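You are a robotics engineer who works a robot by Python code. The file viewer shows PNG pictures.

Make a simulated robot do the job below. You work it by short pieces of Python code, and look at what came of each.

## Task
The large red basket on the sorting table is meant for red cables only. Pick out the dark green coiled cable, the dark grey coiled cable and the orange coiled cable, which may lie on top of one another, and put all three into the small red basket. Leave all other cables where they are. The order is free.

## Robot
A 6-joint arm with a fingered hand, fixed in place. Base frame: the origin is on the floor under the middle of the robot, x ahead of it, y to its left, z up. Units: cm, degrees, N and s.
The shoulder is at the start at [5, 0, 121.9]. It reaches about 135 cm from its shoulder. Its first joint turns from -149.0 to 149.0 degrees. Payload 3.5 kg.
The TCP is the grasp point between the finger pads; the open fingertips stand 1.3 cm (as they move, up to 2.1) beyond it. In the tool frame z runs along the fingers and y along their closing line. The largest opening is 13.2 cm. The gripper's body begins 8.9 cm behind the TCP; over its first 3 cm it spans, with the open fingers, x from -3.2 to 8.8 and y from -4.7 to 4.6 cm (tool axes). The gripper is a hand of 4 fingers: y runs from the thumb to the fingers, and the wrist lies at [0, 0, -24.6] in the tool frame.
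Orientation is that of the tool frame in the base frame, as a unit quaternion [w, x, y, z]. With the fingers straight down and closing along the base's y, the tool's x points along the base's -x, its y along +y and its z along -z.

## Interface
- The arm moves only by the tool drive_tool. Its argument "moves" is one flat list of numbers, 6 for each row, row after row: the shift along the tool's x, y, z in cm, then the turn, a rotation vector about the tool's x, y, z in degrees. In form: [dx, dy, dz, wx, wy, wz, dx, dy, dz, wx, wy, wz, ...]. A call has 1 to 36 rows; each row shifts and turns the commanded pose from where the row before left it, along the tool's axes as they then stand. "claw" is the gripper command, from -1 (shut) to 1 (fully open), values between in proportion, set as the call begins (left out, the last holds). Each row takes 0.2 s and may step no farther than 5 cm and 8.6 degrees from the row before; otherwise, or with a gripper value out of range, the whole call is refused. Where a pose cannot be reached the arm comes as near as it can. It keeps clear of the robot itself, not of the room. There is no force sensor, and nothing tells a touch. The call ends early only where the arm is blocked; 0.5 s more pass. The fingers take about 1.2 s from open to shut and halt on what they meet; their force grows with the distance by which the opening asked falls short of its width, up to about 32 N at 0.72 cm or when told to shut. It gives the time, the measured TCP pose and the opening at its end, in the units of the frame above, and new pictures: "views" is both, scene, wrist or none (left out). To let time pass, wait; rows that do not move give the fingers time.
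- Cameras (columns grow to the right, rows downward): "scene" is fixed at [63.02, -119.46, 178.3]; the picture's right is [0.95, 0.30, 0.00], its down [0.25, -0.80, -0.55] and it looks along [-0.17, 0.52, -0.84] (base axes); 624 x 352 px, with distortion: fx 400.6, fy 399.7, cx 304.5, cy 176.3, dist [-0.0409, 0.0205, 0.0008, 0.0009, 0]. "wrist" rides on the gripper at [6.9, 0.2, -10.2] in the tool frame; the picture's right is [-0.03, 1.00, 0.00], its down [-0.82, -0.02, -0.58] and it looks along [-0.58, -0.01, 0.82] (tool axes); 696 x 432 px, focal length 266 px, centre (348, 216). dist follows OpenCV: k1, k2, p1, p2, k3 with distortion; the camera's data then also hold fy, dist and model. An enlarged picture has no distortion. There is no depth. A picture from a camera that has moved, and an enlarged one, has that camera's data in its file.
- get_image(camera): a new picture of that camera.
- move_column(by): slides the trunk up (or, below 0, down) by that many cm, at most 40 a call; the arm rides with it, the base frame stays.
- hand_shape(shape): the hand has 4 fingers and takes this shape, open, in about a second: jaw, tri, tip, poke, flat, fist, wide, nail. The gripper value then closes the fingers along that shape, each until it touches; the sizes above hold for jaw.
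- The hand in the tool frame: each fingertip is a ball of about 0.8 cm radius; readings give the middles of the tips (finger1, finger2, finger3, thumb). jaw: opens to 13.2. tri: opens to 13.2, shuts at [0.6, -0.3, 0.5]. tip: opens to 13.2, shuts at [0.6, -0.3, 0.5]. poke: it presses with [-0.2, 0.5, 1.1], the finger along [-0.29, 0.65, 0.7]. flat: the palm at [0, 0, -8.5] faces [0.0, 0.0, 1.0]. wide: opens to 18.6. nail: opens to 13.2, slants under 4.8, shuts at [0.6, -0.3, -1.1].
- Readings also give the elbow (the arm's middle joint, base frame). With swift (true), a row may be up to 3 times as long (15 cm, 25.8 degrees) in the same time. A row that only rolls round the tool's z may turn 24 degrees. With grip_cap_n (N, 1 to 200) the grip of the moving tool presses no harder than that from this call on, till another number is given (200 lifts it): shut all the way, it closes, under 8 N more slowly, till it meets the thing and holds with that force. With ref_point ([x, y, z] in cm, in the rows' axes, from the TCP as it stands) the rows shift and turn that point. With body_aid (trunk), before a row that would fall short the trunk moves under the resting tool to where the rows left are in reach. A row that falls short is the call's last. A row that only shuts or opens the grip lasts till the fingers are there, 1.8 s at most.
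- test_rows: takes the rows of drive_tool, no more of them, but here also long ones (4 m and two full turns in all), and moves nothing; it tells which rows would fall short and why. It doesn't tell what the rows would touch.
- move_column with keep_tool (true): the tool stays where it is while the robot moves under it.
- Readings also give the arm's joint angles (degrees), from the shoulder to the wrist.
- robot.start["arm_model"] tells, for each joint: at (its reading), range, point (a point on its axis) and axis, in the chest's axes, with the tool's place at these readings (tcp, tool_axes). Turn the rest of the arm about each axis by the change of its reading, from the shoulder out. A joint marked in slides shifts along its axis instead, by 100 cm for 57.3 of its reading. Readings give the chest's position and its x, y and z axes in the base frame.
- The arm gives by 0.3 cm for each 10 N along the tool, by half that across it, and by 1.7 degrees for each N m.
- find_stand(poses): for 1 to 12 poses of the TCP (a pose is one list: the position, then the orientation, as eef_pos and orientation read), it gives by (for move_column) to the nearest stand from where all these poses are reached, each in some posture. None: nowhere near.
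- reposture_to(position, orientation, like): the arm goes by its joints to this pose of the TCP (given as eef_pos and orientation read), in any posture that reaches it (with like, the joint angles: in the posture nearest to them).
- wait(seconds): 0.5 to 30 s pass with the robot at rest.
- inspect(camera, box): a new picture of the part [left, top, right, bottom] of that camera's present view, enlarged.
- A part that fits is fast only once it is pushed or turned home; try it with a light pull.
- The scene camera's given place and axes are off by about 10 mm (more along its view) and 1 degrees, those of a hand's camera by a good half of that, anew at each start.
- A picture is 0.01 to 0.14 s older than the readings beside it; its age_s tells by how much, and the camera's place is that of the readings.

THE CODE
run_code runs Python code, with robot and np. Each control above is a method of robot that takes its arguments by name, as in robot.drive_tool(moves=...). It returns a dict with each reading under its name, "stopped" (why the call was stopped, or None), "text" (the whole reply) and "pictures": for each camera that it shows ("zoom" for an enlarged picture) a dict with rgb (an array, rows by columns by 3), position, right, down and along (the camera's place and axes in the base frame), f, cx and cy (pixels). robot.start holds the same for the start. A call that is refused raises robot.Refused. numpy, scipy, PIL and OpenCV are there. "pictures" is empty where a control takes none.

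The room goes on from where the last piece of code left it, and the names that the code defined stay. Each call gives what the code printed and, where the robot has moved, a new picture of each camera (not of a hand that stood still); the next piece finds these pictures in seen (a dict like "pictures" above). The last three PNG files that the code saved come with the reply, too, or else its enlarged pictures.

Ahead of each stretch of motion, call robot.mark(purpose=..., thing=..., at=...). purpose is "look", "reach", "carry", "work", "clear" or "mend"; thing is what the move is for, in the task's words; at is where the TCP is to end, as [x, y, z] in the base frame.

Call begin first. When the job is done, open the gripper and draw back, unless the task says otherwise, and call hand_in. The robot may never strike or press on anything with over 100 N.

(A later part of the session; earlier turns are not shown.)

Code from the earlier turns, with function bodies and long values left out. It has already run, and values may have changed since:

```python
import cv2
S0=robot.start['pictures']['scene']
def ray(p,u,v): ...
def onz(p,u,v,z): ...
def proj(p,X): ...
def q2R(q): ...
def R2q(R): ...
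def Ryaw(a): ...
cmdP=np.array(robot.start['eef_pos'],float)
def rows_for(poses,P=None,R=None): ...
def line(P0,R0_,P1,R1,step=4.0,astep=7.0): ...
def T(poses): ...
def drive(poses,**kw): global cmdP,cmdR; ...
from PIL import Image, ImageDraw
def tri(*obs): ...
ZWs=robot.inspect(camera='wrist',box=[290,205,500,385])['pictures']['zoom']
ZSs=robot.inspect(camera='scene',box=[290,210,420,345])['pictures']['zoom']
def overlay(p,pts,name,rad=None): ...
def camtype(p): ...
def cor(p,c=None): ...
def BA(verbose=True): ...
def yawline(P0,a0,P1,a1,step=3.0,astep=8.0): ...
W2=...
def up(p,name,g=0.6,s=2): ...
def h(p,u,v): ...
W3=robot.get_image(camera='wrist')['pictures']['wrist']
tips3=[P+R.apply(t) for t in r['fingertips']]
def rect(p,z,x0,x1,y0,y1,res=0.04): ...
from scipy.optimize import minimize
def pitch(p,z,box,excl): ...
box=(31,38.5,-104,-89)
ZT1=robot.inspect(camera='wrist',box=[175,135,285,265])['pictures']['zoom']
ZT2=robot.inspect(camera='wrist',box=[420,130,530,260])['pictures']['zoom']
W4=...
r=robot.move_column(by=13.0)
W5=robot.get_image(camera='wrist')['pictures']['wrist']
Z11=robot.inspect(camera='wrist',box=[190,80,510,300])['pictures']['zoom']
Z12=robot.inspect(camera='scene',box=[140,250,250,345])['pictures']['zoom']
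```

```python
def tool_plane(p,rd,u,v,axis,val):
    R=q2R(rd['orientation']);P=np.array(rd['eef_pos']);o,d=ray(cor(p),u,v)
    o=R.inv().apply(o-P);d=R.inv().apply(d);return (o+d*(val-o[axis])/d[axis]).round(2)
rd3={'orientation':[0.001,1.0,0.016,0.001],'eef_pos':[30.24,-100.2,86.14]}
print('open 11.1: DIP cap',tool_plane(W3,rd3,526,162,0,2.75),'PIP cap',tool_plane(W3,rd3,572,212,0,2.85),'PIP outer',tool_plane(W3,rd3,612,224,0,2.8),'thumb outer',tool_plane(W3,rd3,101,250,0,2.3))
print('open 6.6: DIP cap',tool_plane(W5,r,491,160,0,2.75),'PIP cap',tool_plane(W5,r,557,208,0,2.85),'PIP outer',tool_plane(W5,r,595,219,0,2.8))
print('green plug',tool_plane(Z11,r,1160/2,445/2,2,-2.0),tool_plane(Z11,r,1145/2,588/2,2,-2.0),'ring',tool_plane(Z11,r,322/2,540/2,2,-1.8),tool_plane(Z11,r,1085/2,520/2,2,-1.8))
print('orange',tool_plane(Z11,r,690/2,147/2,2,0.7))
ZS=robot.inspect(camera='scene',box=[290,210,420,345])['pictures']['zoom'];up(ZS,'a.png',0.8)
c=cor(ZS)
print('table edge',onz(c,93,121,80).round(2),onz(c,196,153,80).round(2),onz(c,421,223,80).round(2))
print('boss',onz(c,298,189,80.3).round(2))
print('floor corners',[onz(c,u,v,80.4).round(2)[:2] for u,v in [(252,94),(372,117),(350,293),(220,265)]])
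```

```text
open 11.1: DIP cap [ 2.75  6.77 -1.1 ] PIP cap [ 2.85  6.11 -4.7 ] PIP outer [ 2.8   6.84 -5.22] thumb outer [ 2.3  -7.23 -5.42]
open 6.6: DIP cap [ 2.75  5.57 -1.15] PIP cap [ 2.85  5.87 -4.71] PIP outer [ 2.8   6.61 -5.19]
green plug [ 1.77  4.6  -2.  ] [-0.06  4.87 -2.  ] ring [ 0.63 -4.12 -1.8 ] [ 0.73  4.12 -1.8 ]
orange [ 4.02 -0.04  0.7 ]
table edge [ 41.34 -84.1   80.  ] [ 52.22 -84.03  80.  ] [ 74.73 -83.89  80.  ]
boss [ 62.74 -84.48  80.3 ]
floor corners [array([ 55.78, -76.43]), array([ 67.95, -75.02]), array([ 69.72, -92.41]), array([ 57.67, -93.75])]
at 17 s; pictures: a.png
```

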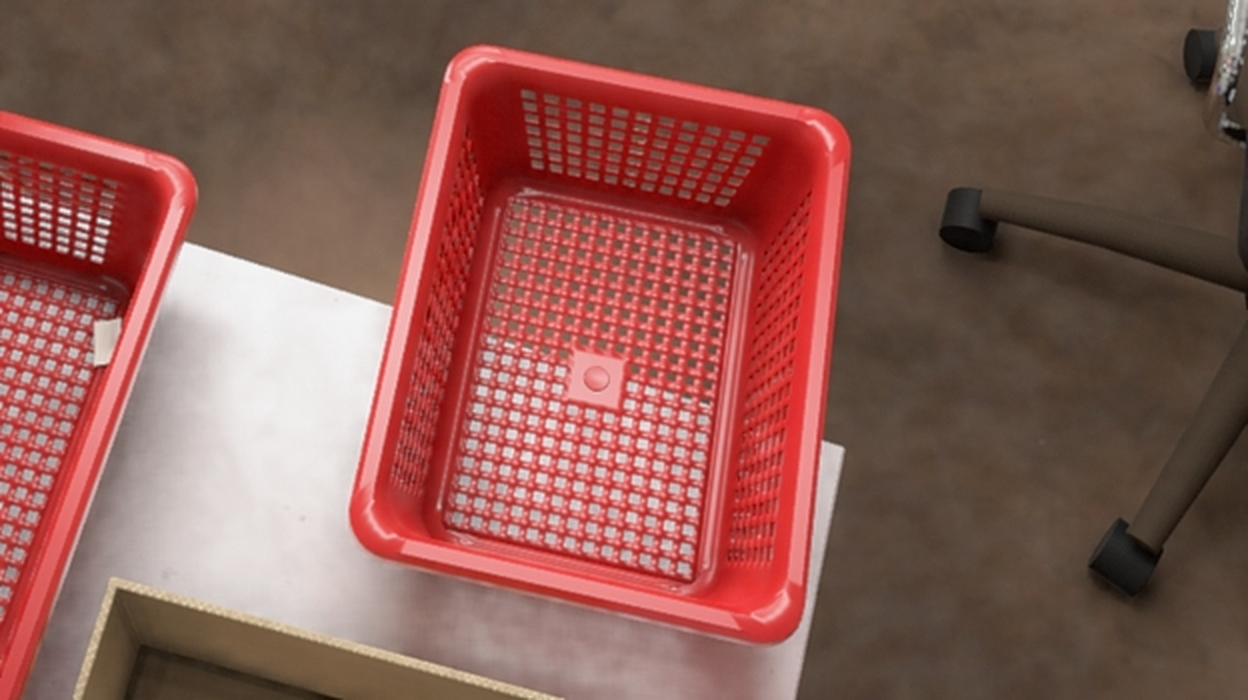

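```python
def smooth(P0,a0,P1,a1,n):
    P0=np.array(P0,float);P1=np.array(P1,float)
    v=np.minimum(1,np.minimum(np.arange(1,n+1),np.arange(n,0,-1))/4.0);s=np.cumsum(v)/v.sum()
    return [(P0+(P1-P0)*k,Ryaw(a0+(a1-a0)*k)) for k in s]
off=np.array(r['eef_pos'])-cmdP; print(off)
tgt=np.array([62.95,-86.15,cmdP[2]]); tgt[:2]-=off[:2]
ps=smooth(cmdP,-178,tgt,-173.4,17)
t=T(ps);print(t,max(np.linalg.norm(ps[i+1][0]-ps[i][0]) for i in range(len(ps)-1)))
if t.startswith('every'):
    robot.mark(purpose='carry',thing='dark green, dark grey and orange coiled cables to the small red basket',at=[62.95,-86.15,81.9])
    r=drive(ps,views='both')
    W6=r['pictures']['wrist']
    Z13=robot.inspect(camera='scene',box=[290,190,420,345])['pictures']['zoom']
    up(W6,'a.png',0.8);up(Z13,'b.png',0.8)
```

```text
[-0.14  0.12  0.06]
every row is in reach 2.5347778955150866
t: 20.6
eef_pos: [62.97, -86.23, 94.72]
orientation: [0.001, 0.999, 0.055, -0.001]
width: 6.54
shape: jaw
fingertips: [[1.83, 4.37, 0.47], [-1.78, 3.84, 0.53], [-1.81, -4.28, 0.48], [1.9, -4.01, 0.51]]
joint angles: [56.0, 0.0, 16.0, 16.0, -0.2, -89.8, 27.7]
elbow: [57.76, -77.79, 119.22]
joints allow a turn about the tool's z of: [140.0, -200.0]
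trunk travel left (down, up): [-85.8, 11.2]
chest position: [-0.08, -0.0, 119.24]
chest axes: [[1.0, 0.0, -0.0001], [0.0, 1.0, 0.0], [0.0001, 0.0, 1.0]]
at 21 s; pictures: scene, wrist, a.png, b.png
```

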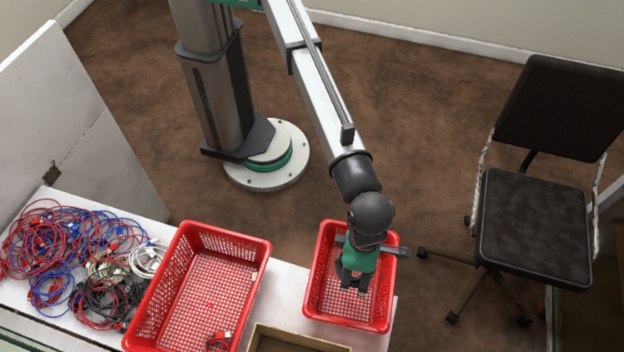

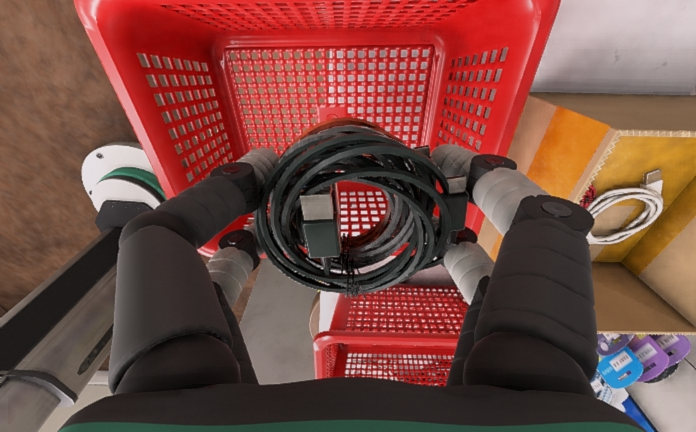

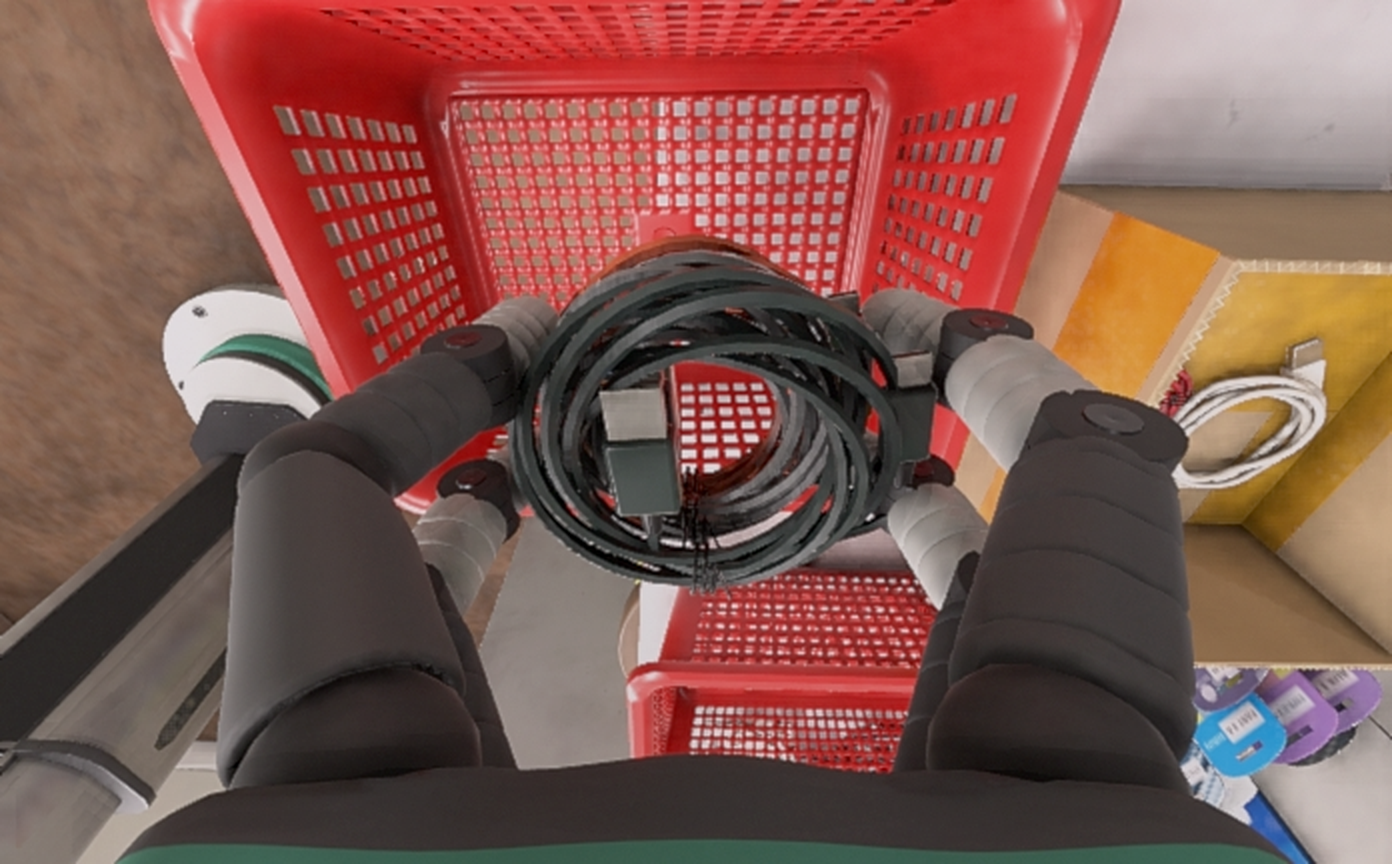

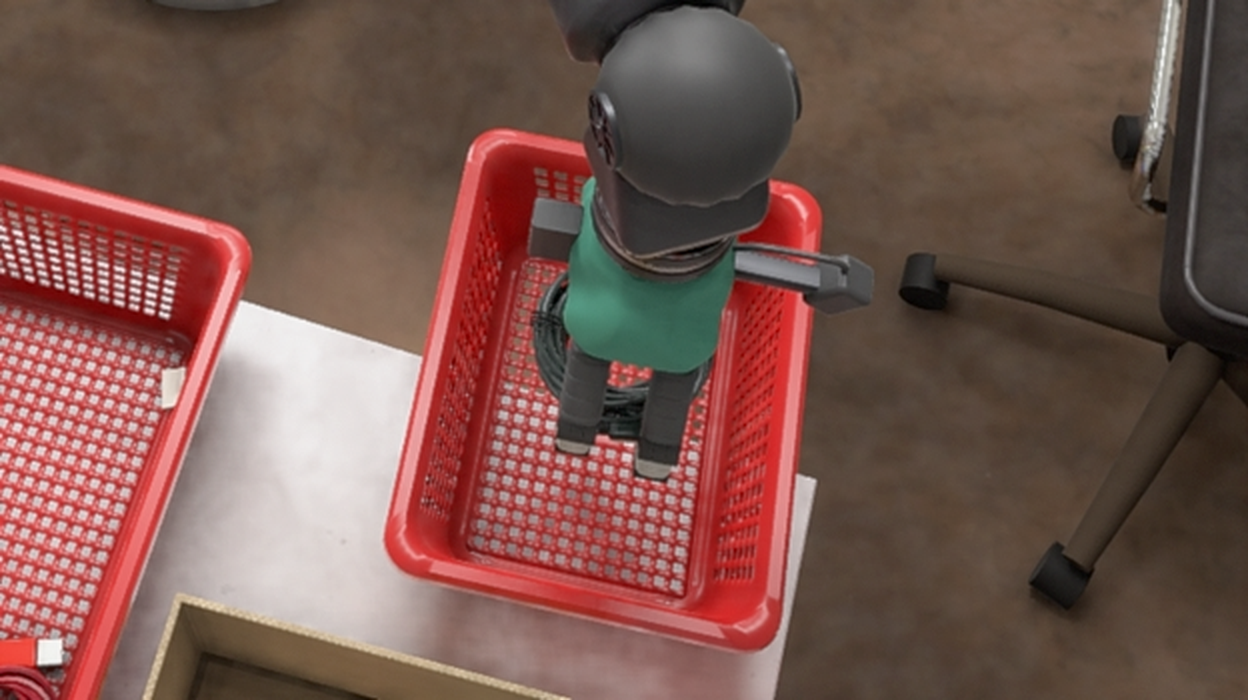

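```python
zt=r['eef_pos'][2]
def tp(u,v,z): return tool_plane(W6,r,u/2,v/2,2,zt-z)
print('boss',tp(667,237,80.3))
print('grid corners',tp(449,95,80.3),tp(868,91,80.3),'grid edge',tp(838,280,80.3))
print('wall foot',tp(888,95,80.9),tp(857,285,80.9))
print('rim inner',tp(1066,50,88),tp(990,290,88),'rim outer',tp(1120,5,87.8),tp(1012,300,87.8))
print('rim other',tp(150,5,87.8),tp(330,390,87.8),' -x rim',tp(460,518,87.8))
print(tri((cor(W6),667/2,237/2),(cor(ZSs),298,189),(cor(ZWs),340,170)))
print(tri((cor(W6),868/2,91/2),(cor(ZS),696/2,582/2),(cor(ZWs),362,266)))
```

```text
boss [ 0.3  -1.55 14.42]
grid corners [  6.06 -10.02  14.42] [ 5.82  6.82 14.42] grid edge [-1.91  6.65 14.42]
wall foot [ 5.71  7.46 13.82] [-1.96  7.43 13.82]
rim inner [7.08 9.9  6.72] [0.42 9.85 6.72] rim outer [ 8.01 11.06  6.92] [-0.04 10.84  6.92]
rim other [  8.58 -14.3    6.92] [ -3.15 -14.55   6.92]  -x rim [-10.16 -11.43   6.92]
(array([ 62.89, -84.56,  80.16]), [0.19, 0.2, 0.03])
(array([ 69.52, -92.3 ,  80.48]), [0.06, 0.02, 0.08])
at 21 s; pictures: none, as the robot has not moved
```

```python
robot.mark(purpose='carry',thing='dark green, dark grey and orange coiled cables into the small red basket',at=[62.95,-86.2,81.9])
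r=robot.move_column(by=-12.75); print(r['text']); cmdP[2]-=12.75
W7=robot.get_image(camera='wrist')['pictures']['wrist']
Z14=robot.inspect(camera='scene',box=[290,210,420,345])['pictures']['zoom']
up(W7,'a.png',0.7);up(Z14,'b.png',0.8)
```

```text
t: 22.6
eef_pos: [62.84, -86.22, 82.01]
orientation: [0.001, 0.999, 0.055, 0.0]
width: 6.52
shape: jaw
fingertips: [[1.83, 4.37, 0.47], [-1.78, 3.84, 0.53], [-1.81, -4.28, 0.48], [1.79, -4.0, 0.6]]
joint angles: [56.1, 0.0, 16.0, 16.0, -0.1, -89.8, 27.6]
elbow: [57.47, -77.77, 106.52]
trunk travel left (down, up): [-73.0, 24.0]
chest position: [0.0, -0.02, 106.65]
chest axes: [[1.0, 0.0, -0.0001], [0.0, 1.0, 0.0001], [0.0001, -0.0001, 1.0]]
at 23 s; pictures: scene, wrist, a.png, b.png
```

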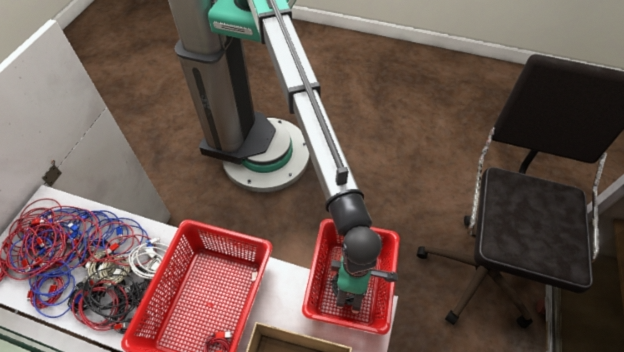

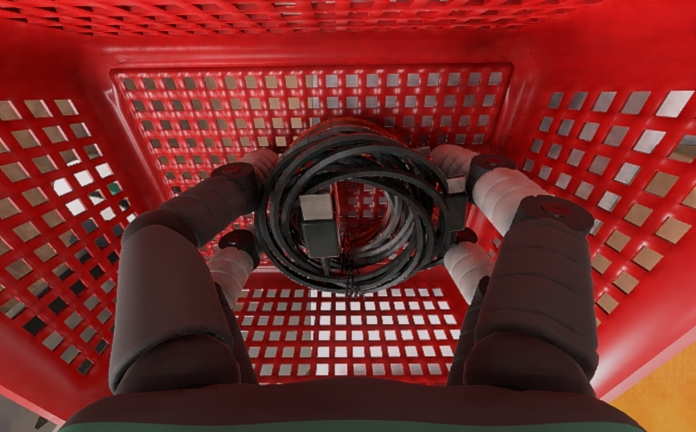

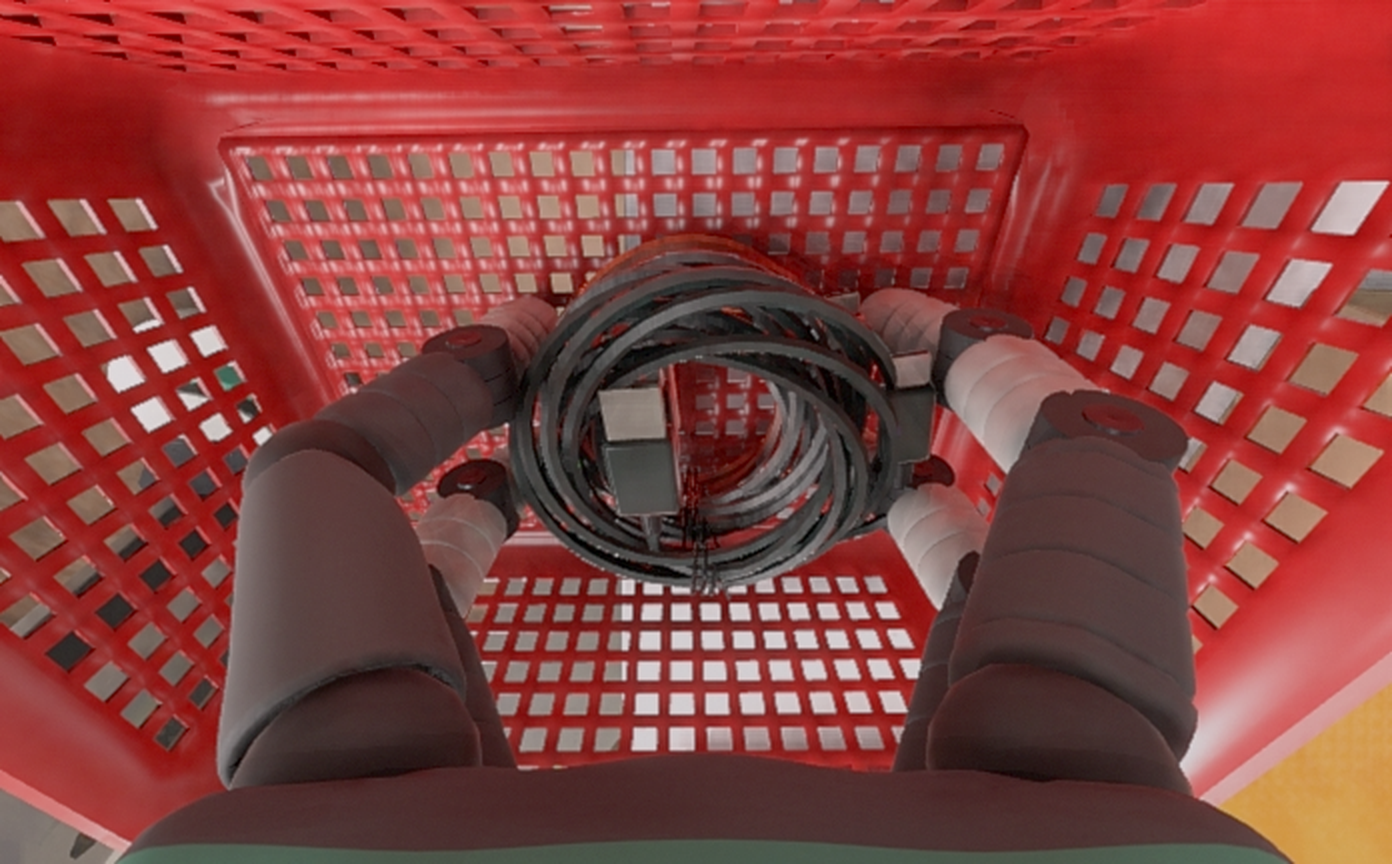

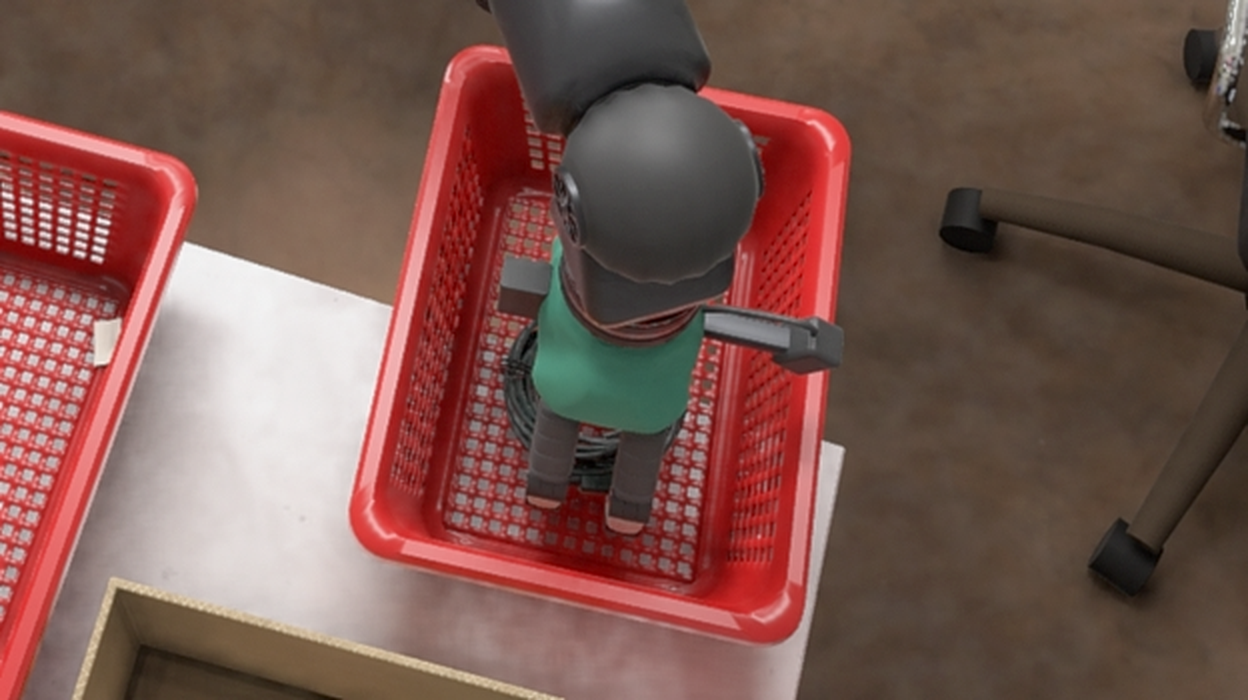

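```python
for z in (79.8,80,80.2,80.4,80.6):
    a=np.linalg.norm(onz(cor(W6),449/2,95/2,z)-onz(cor(W6),868/2,91/2,z));b=np.linalg.norm(onz(cor(W7),221/2,140/2,z)-onz(cor(W7),1026/2,126/2,z))
    a2=np.linalg.norm(onz(cor(W6),466/2,110/2,z)-onz(cor(W6),851/2,106/2,z));b2=np.linalg.norm(onz(cor(W7),258/2,168/2,z)-onz(cor(W7),990/2,156/2,z))
    print(z,round(a,2),round(b,2),round(a2,2),round(b2,2))
print(cor(W7)['position'],cor(W4)['position'])
```

```text
79.8 17.17 17.4 16.0 16.28
80 17.03 17.14 15.87 16.03
80.2 16.9 16.87 15.75 15.78
80.4 16.77 16.61 15.62 15.53
80.6 16.63 16.34 15.5 15.28
[ 70.0649803  -85.48912787  92.89294124] [ 37.49918007 -99.8868538   92.70369825]
at 23 s; pictures: none, as the robot has not moved
```

```python
robot.mark(purpose='clear',thing='dark green, dark grey and orange coiled cables',at=[62.85,-86.2,82.0])
r=robot.drive_tool(moves=[0]*6,claw=0.53,views='both'); print(r['text'])
W8=r['pictures']['wrist']
Z15=robot.inspect(camera='scene',box=[290,210,420,345])['pictures']['zoom']
up(W8,'a.png',0.7);up(Z15,'b.png',0.8)
```

```text
t: 24.1
eef_pos: [62.84, -86.21, 82.02]
orientation: [0.001, 0.999, 0.055, 0.0]
width: 9.93
shape: jaw
fingertips: [[1.75, 5.87, 0.51], [-1.84, 5.78, 0.5], [-1.79, -5.79, 0.52], [1.78, -5.78, 0.47]]
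joint angles: [56.1, 0.0, 16.0, 16.0, -0.1, -89.8, 27.6]
elbow: [57.47, -77.77, 106.52]
joints allow a turn about the tool's z of: [140.0, -200.0]
trunk travel left (down, up): [-73.0, 24.0]
chest position: [-0.01, -0.01, 106.65]
chest axes: [[1.0, 0.0, 0.0], [0.0, 1.0, 0.0], [0.0, 0.0, 1.0]]
at 24 s; pictures: scene, wrist, a.png, b.png
```

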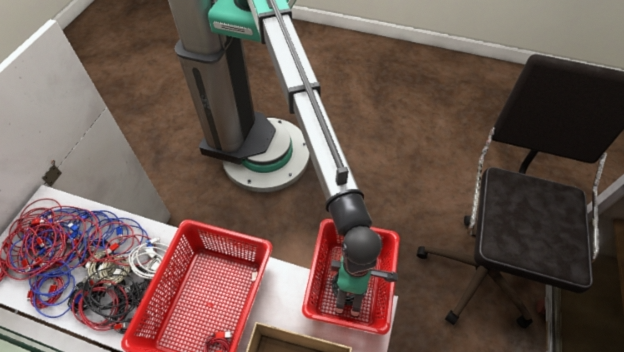

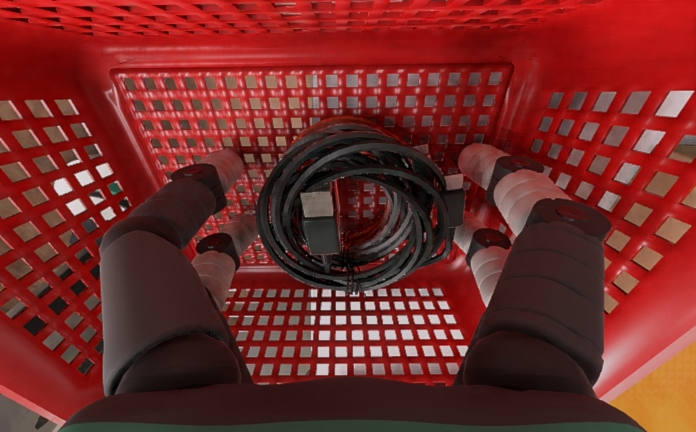

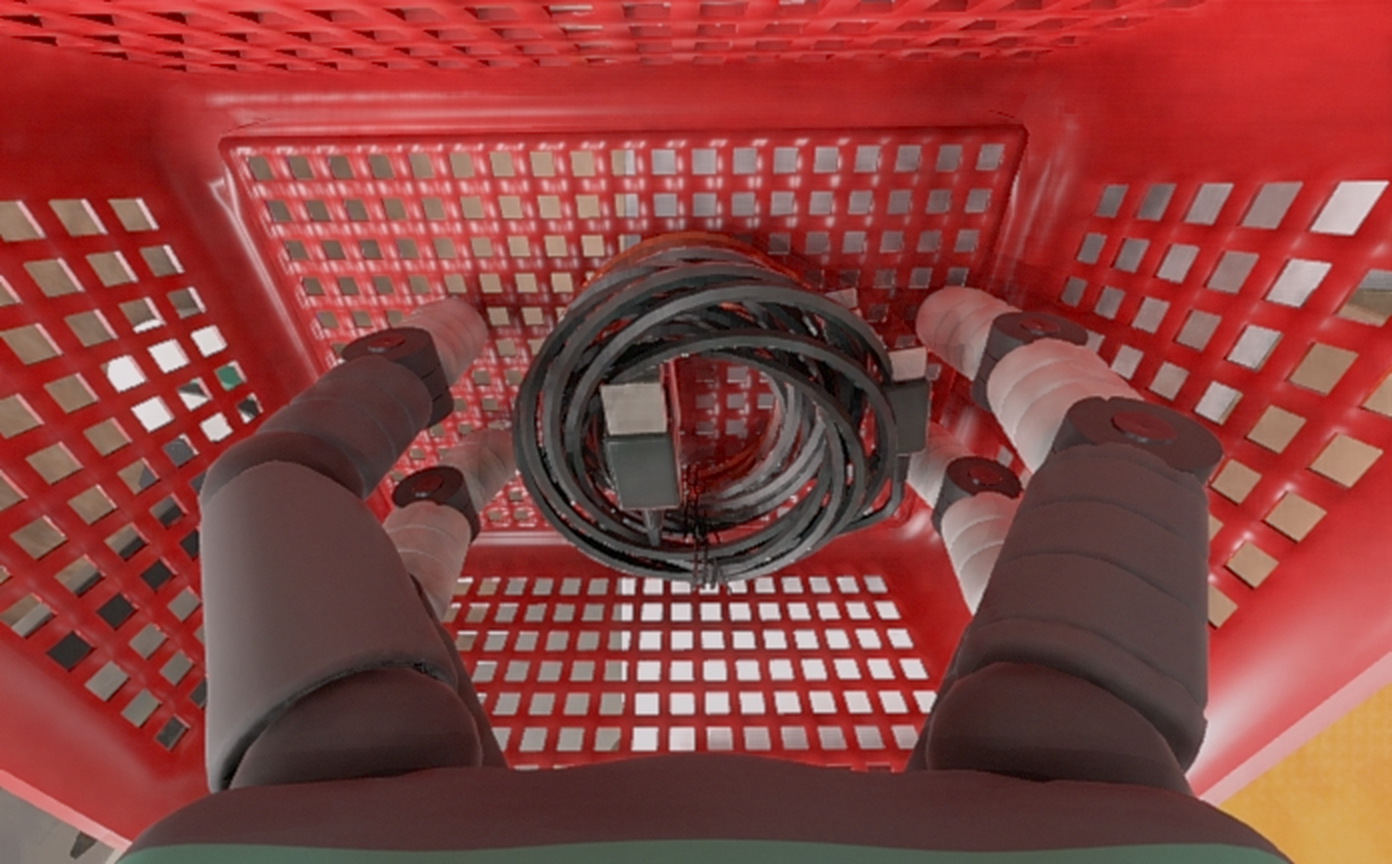

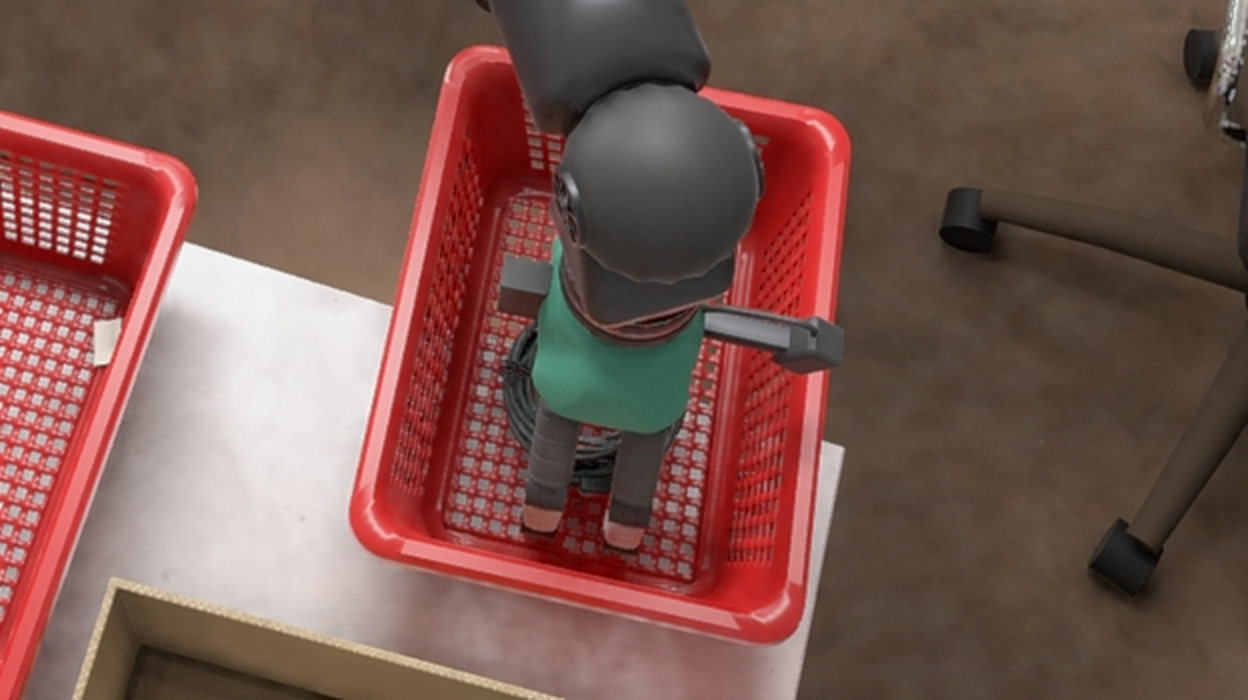

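```python
robot.mark(purpose='clear',thing='small red basket with the three cables',at=[54.5,-73.7,99.0])
r=robot.move_column(by=17.0); print(r['text']); cmdP[2]+=17.0
W9=robot.get_image(camera='wrist')['pictures']['wrist']
Z16=robot.inspect(camera='wrist',box=[270,50,440,180])['pictures']['zoom']
up(Z16,'a.png',0.6)
```

```text
t: 26.6
eef_pos: [62.89, -86.28, 98.89]
orientation: [0.001, 0.999, 0.055, -0.001]
width: 9.94
shape: jaw
fingertips: [[1.75, 5.87, 0.51], [-1.84, 5.78, 0.5], [-1.79, -5.79, 0.52], [1.82, -5.9, 0.48]]
joint angles: [56.1, 0.0, 16.0, 16.0, -0.2, -89.8, 27.6]
elbow: [57.04, -77.83, 123.56]
trunk travel left (down, up): [-90.0, 7.0]
chest position: [0.02, 0.02, 123.65]
chest axes: [[1.0, 0.0, -0.0001], [0.0, 1.0, 0.0001], [0.0001, -0.0001, 1.0]]
at 27 s; pictures: scene, wrist, a.png
```

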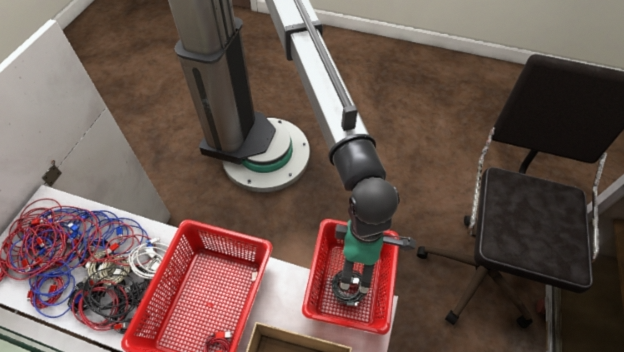

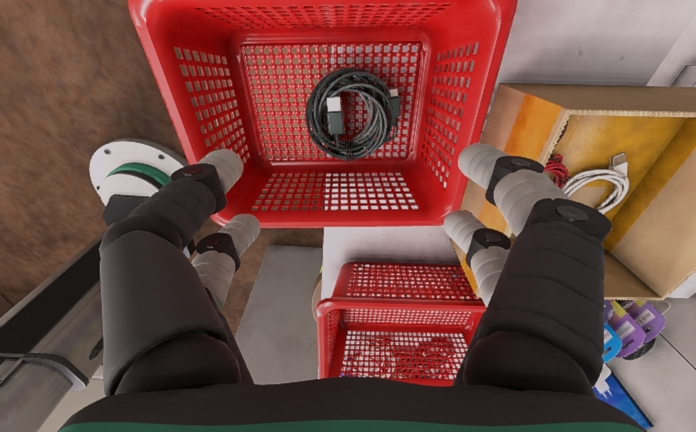

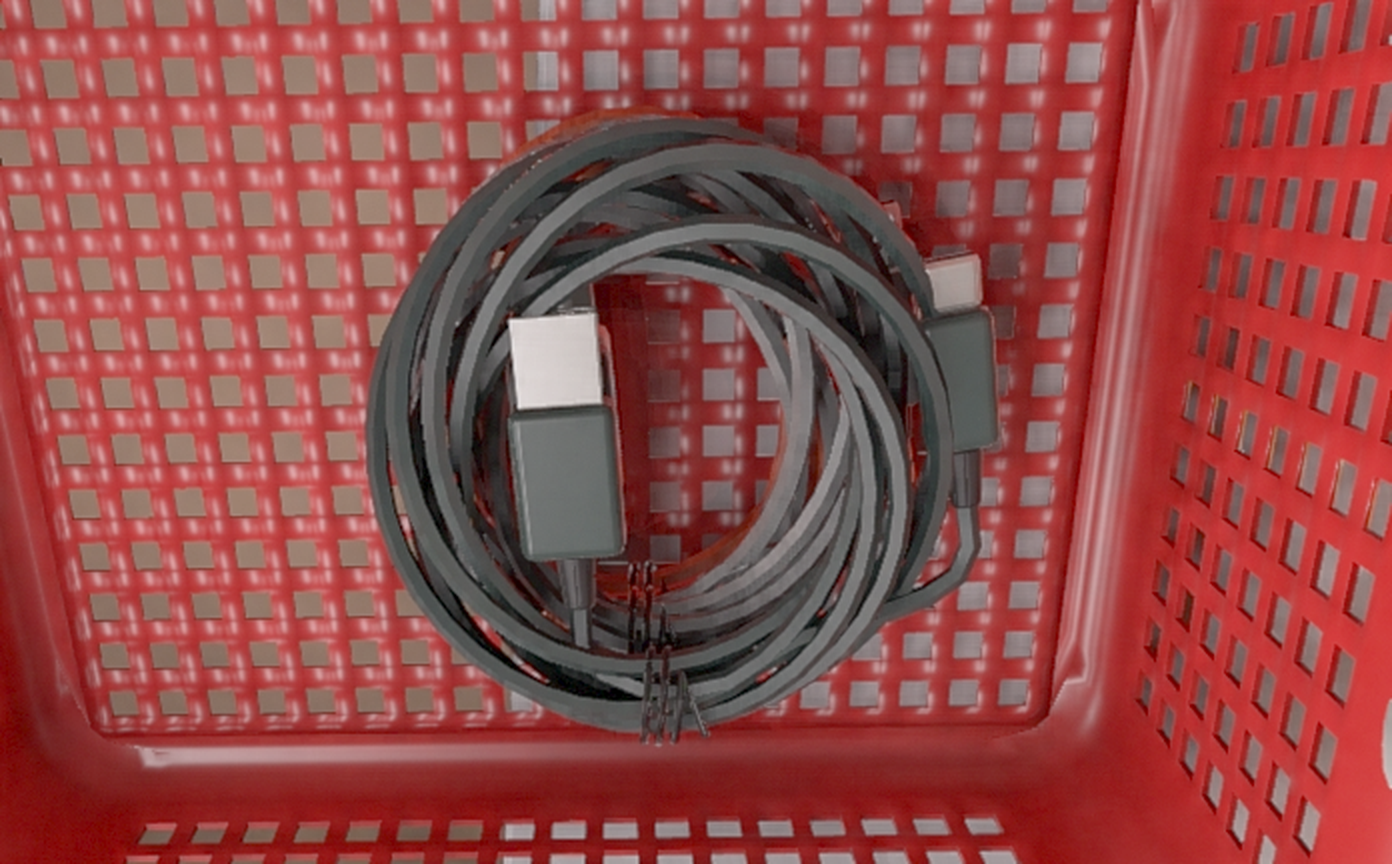

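```python
ps=smooth(cmdP,-173.4,cmdP+np.array([-8.4,12.5,0]),-173.4,8)
t=T(ps);print(t)
if t.startswith('every'):
    r=drive(ps,claw=1,views='both')
    Za=robot.inspect(camera='scene',box=[290,210,420,345])['pictures']['zoom']
    Zb=robot.inspect(camera='scene',box=[0,150,300,352])['pictures']['zoom']
    up(Za,'a.png',0.7);up(Zb,'b.png',0.9)
    d=np.abs(cv2.GaussianBlur(r['pictures']['scene']['rgb'],(3,3),0).astype(int)-cv2.GaussianBlur(S0['rgb'],(3,3),0).astype(int)).max(-1)
    Image.fromarray(np.clip(d*3,0,255).astype(np.uint8)).resize((1248,704)).save('c.png')
```

```text
every row is in reach
t: 28.5
eef_pos: [54.54, -73.69, 98.91]
orientation: [0.002, 0.999, 0.055, 0.0]
width: 13.18
shape: jaw
fingertips: [[1.81, 7.44, 0.46], [-1.87, 7.46, 0.48], [-1.83, -7.42, 0.49], [1.83, -7.5, 0.56]]
joint angles: [56.0, 0.0, 11.7, 11.7, -0.2, -89.8, 27.7]
elbow: [49.26, -65.42, 123.48]
joints allow a turn about the tool's z of: [140.0, -200.0]
trunk travel left (down, up): [-90.0, 7.0]
chest position: [-0.0, 0.04, 123.64]
chest axes: [[1.0, 0.0, 0.0001], [0.0, 1.0, -0.0001], [-0.0001, 0.0001, 1.0]]
at 28 s; pictures: scene, wrist, a.png, b.png, c.png
```

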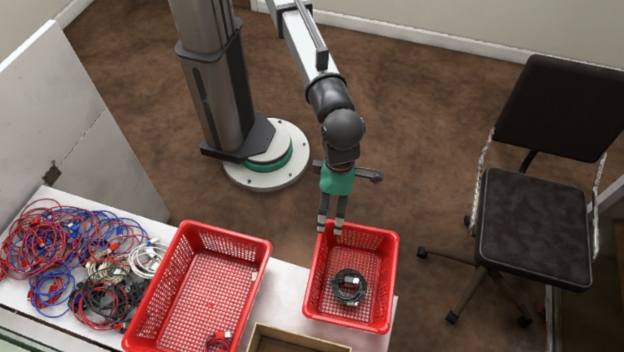

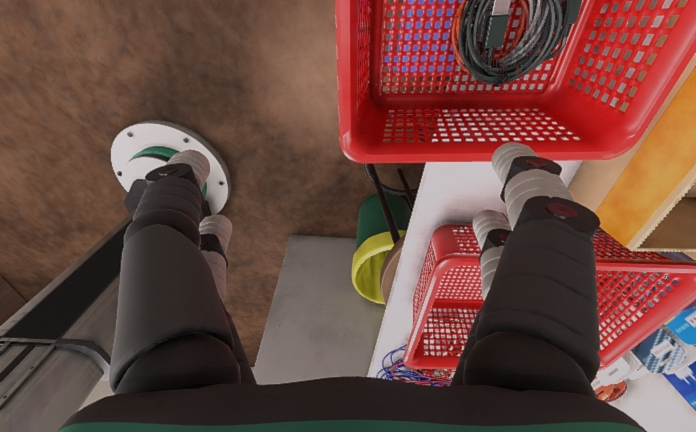

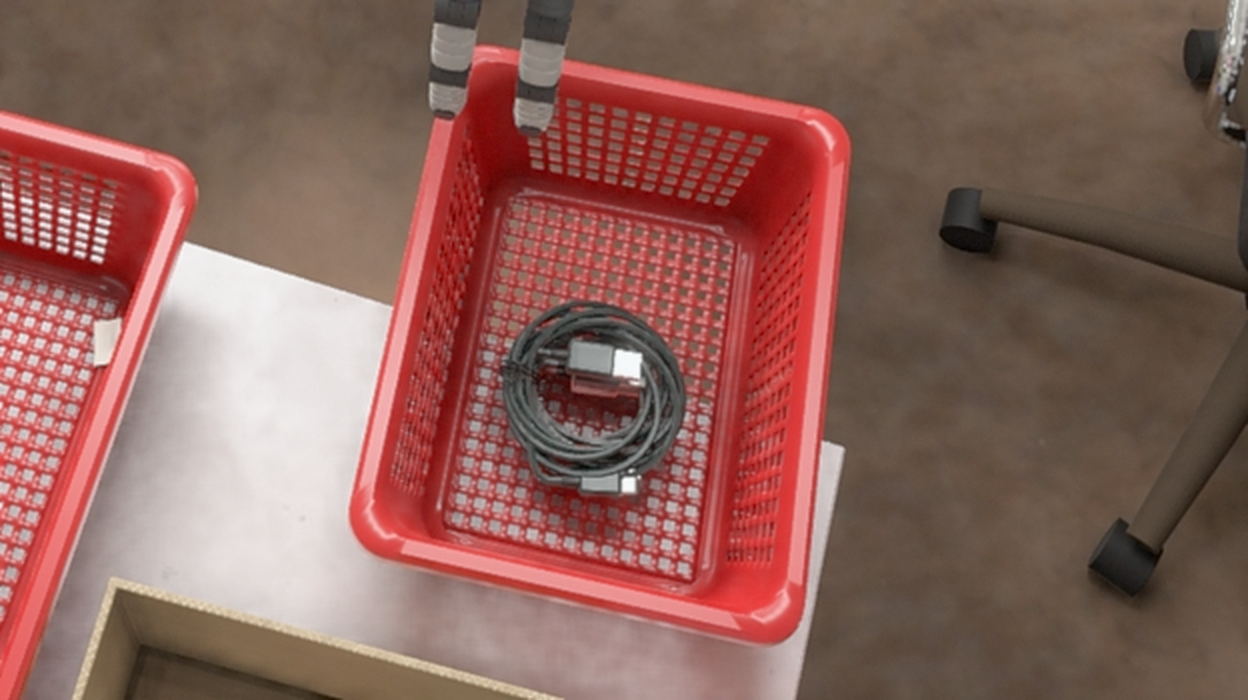

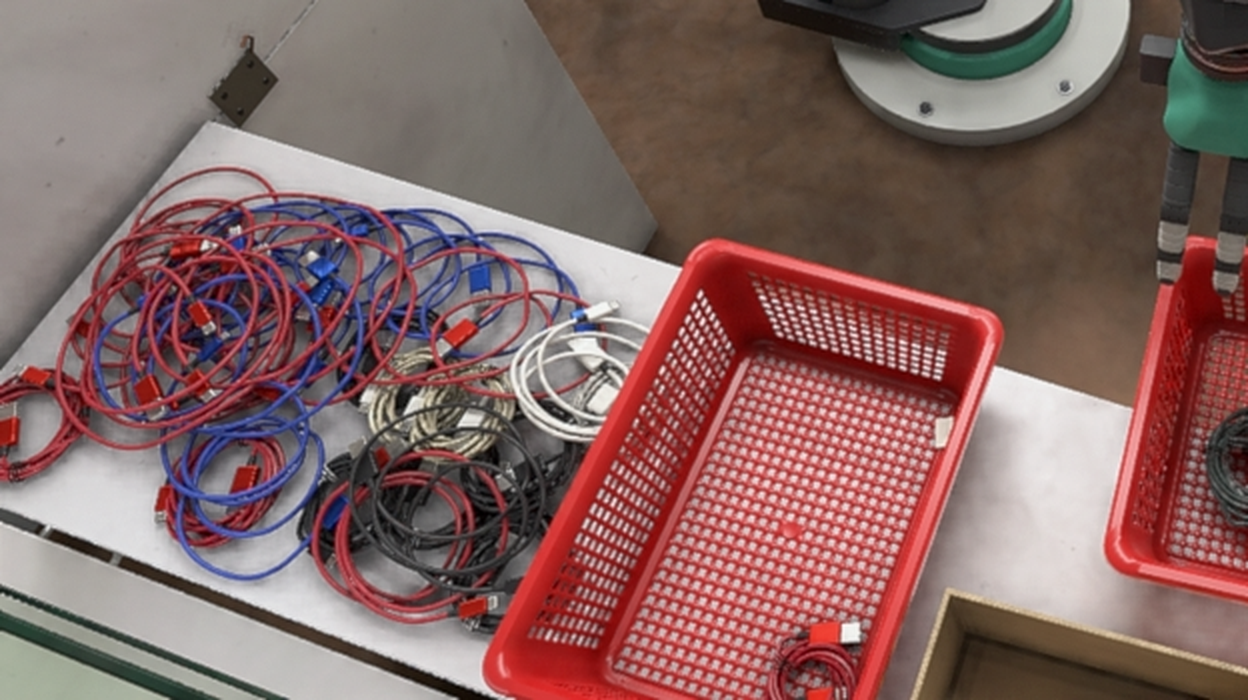

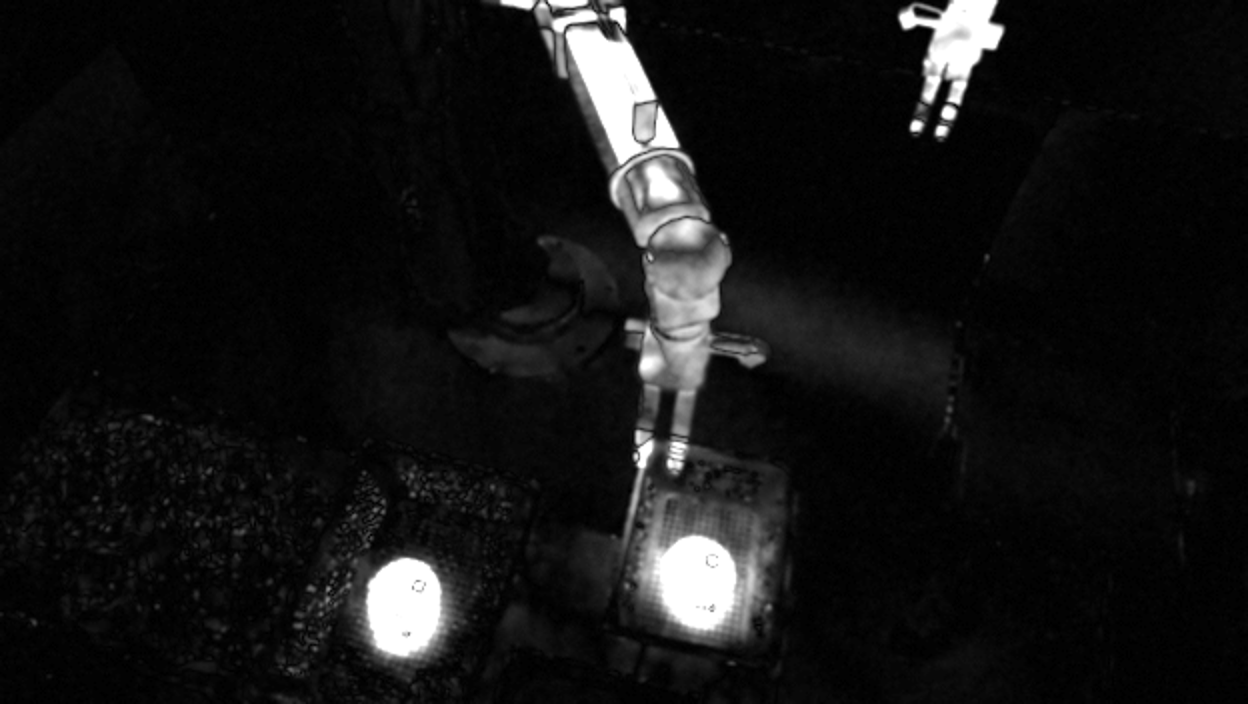

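```python
Zc=robot.inspect(camera='wrist',box=[440,0,590,93])['pictures']['zoom'];up(Zc,'a.png',0.65)
```

```text
at 28 s; pictures: a.png
```

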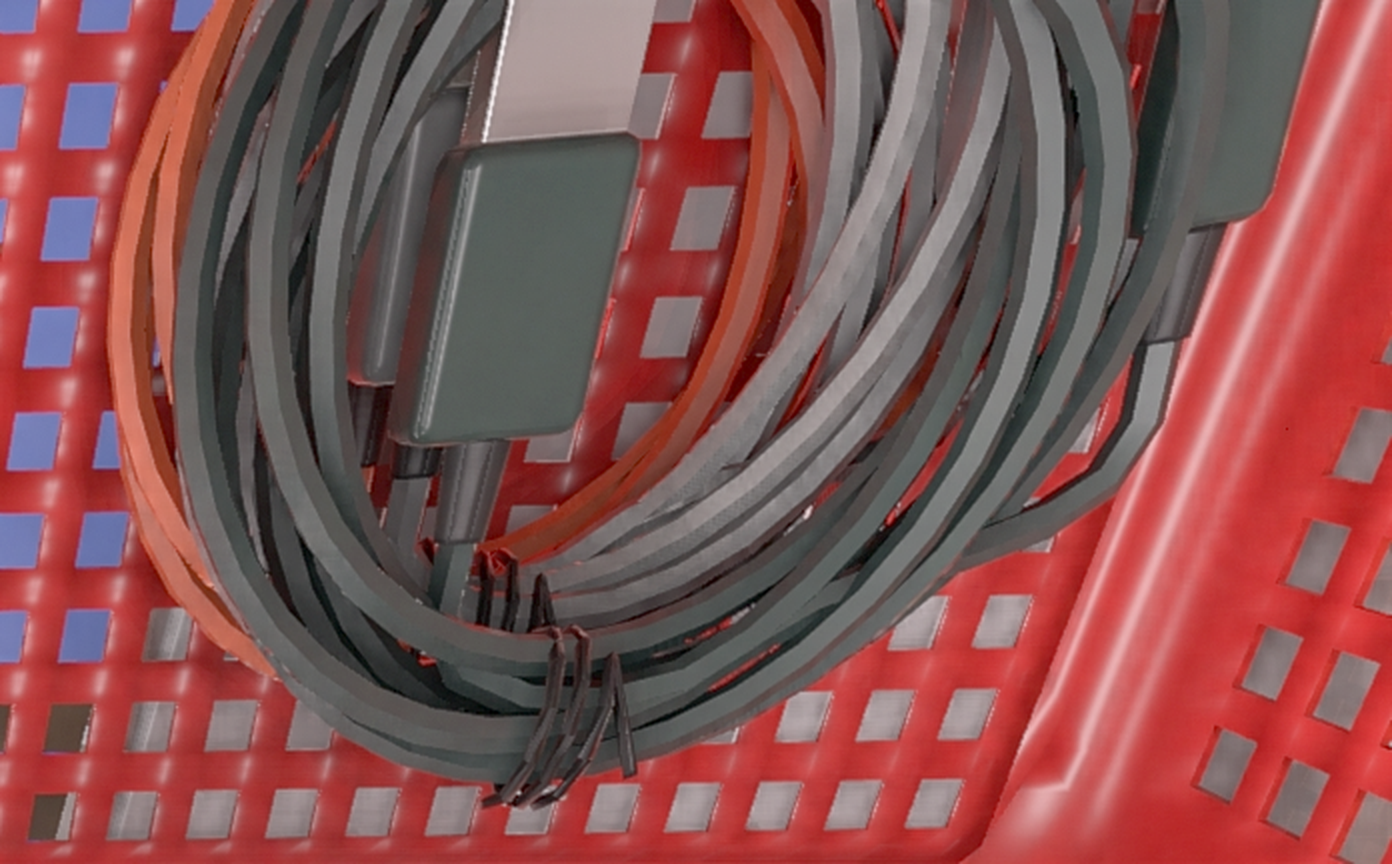

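Request:
hand_in()

```text
Handed in.
```

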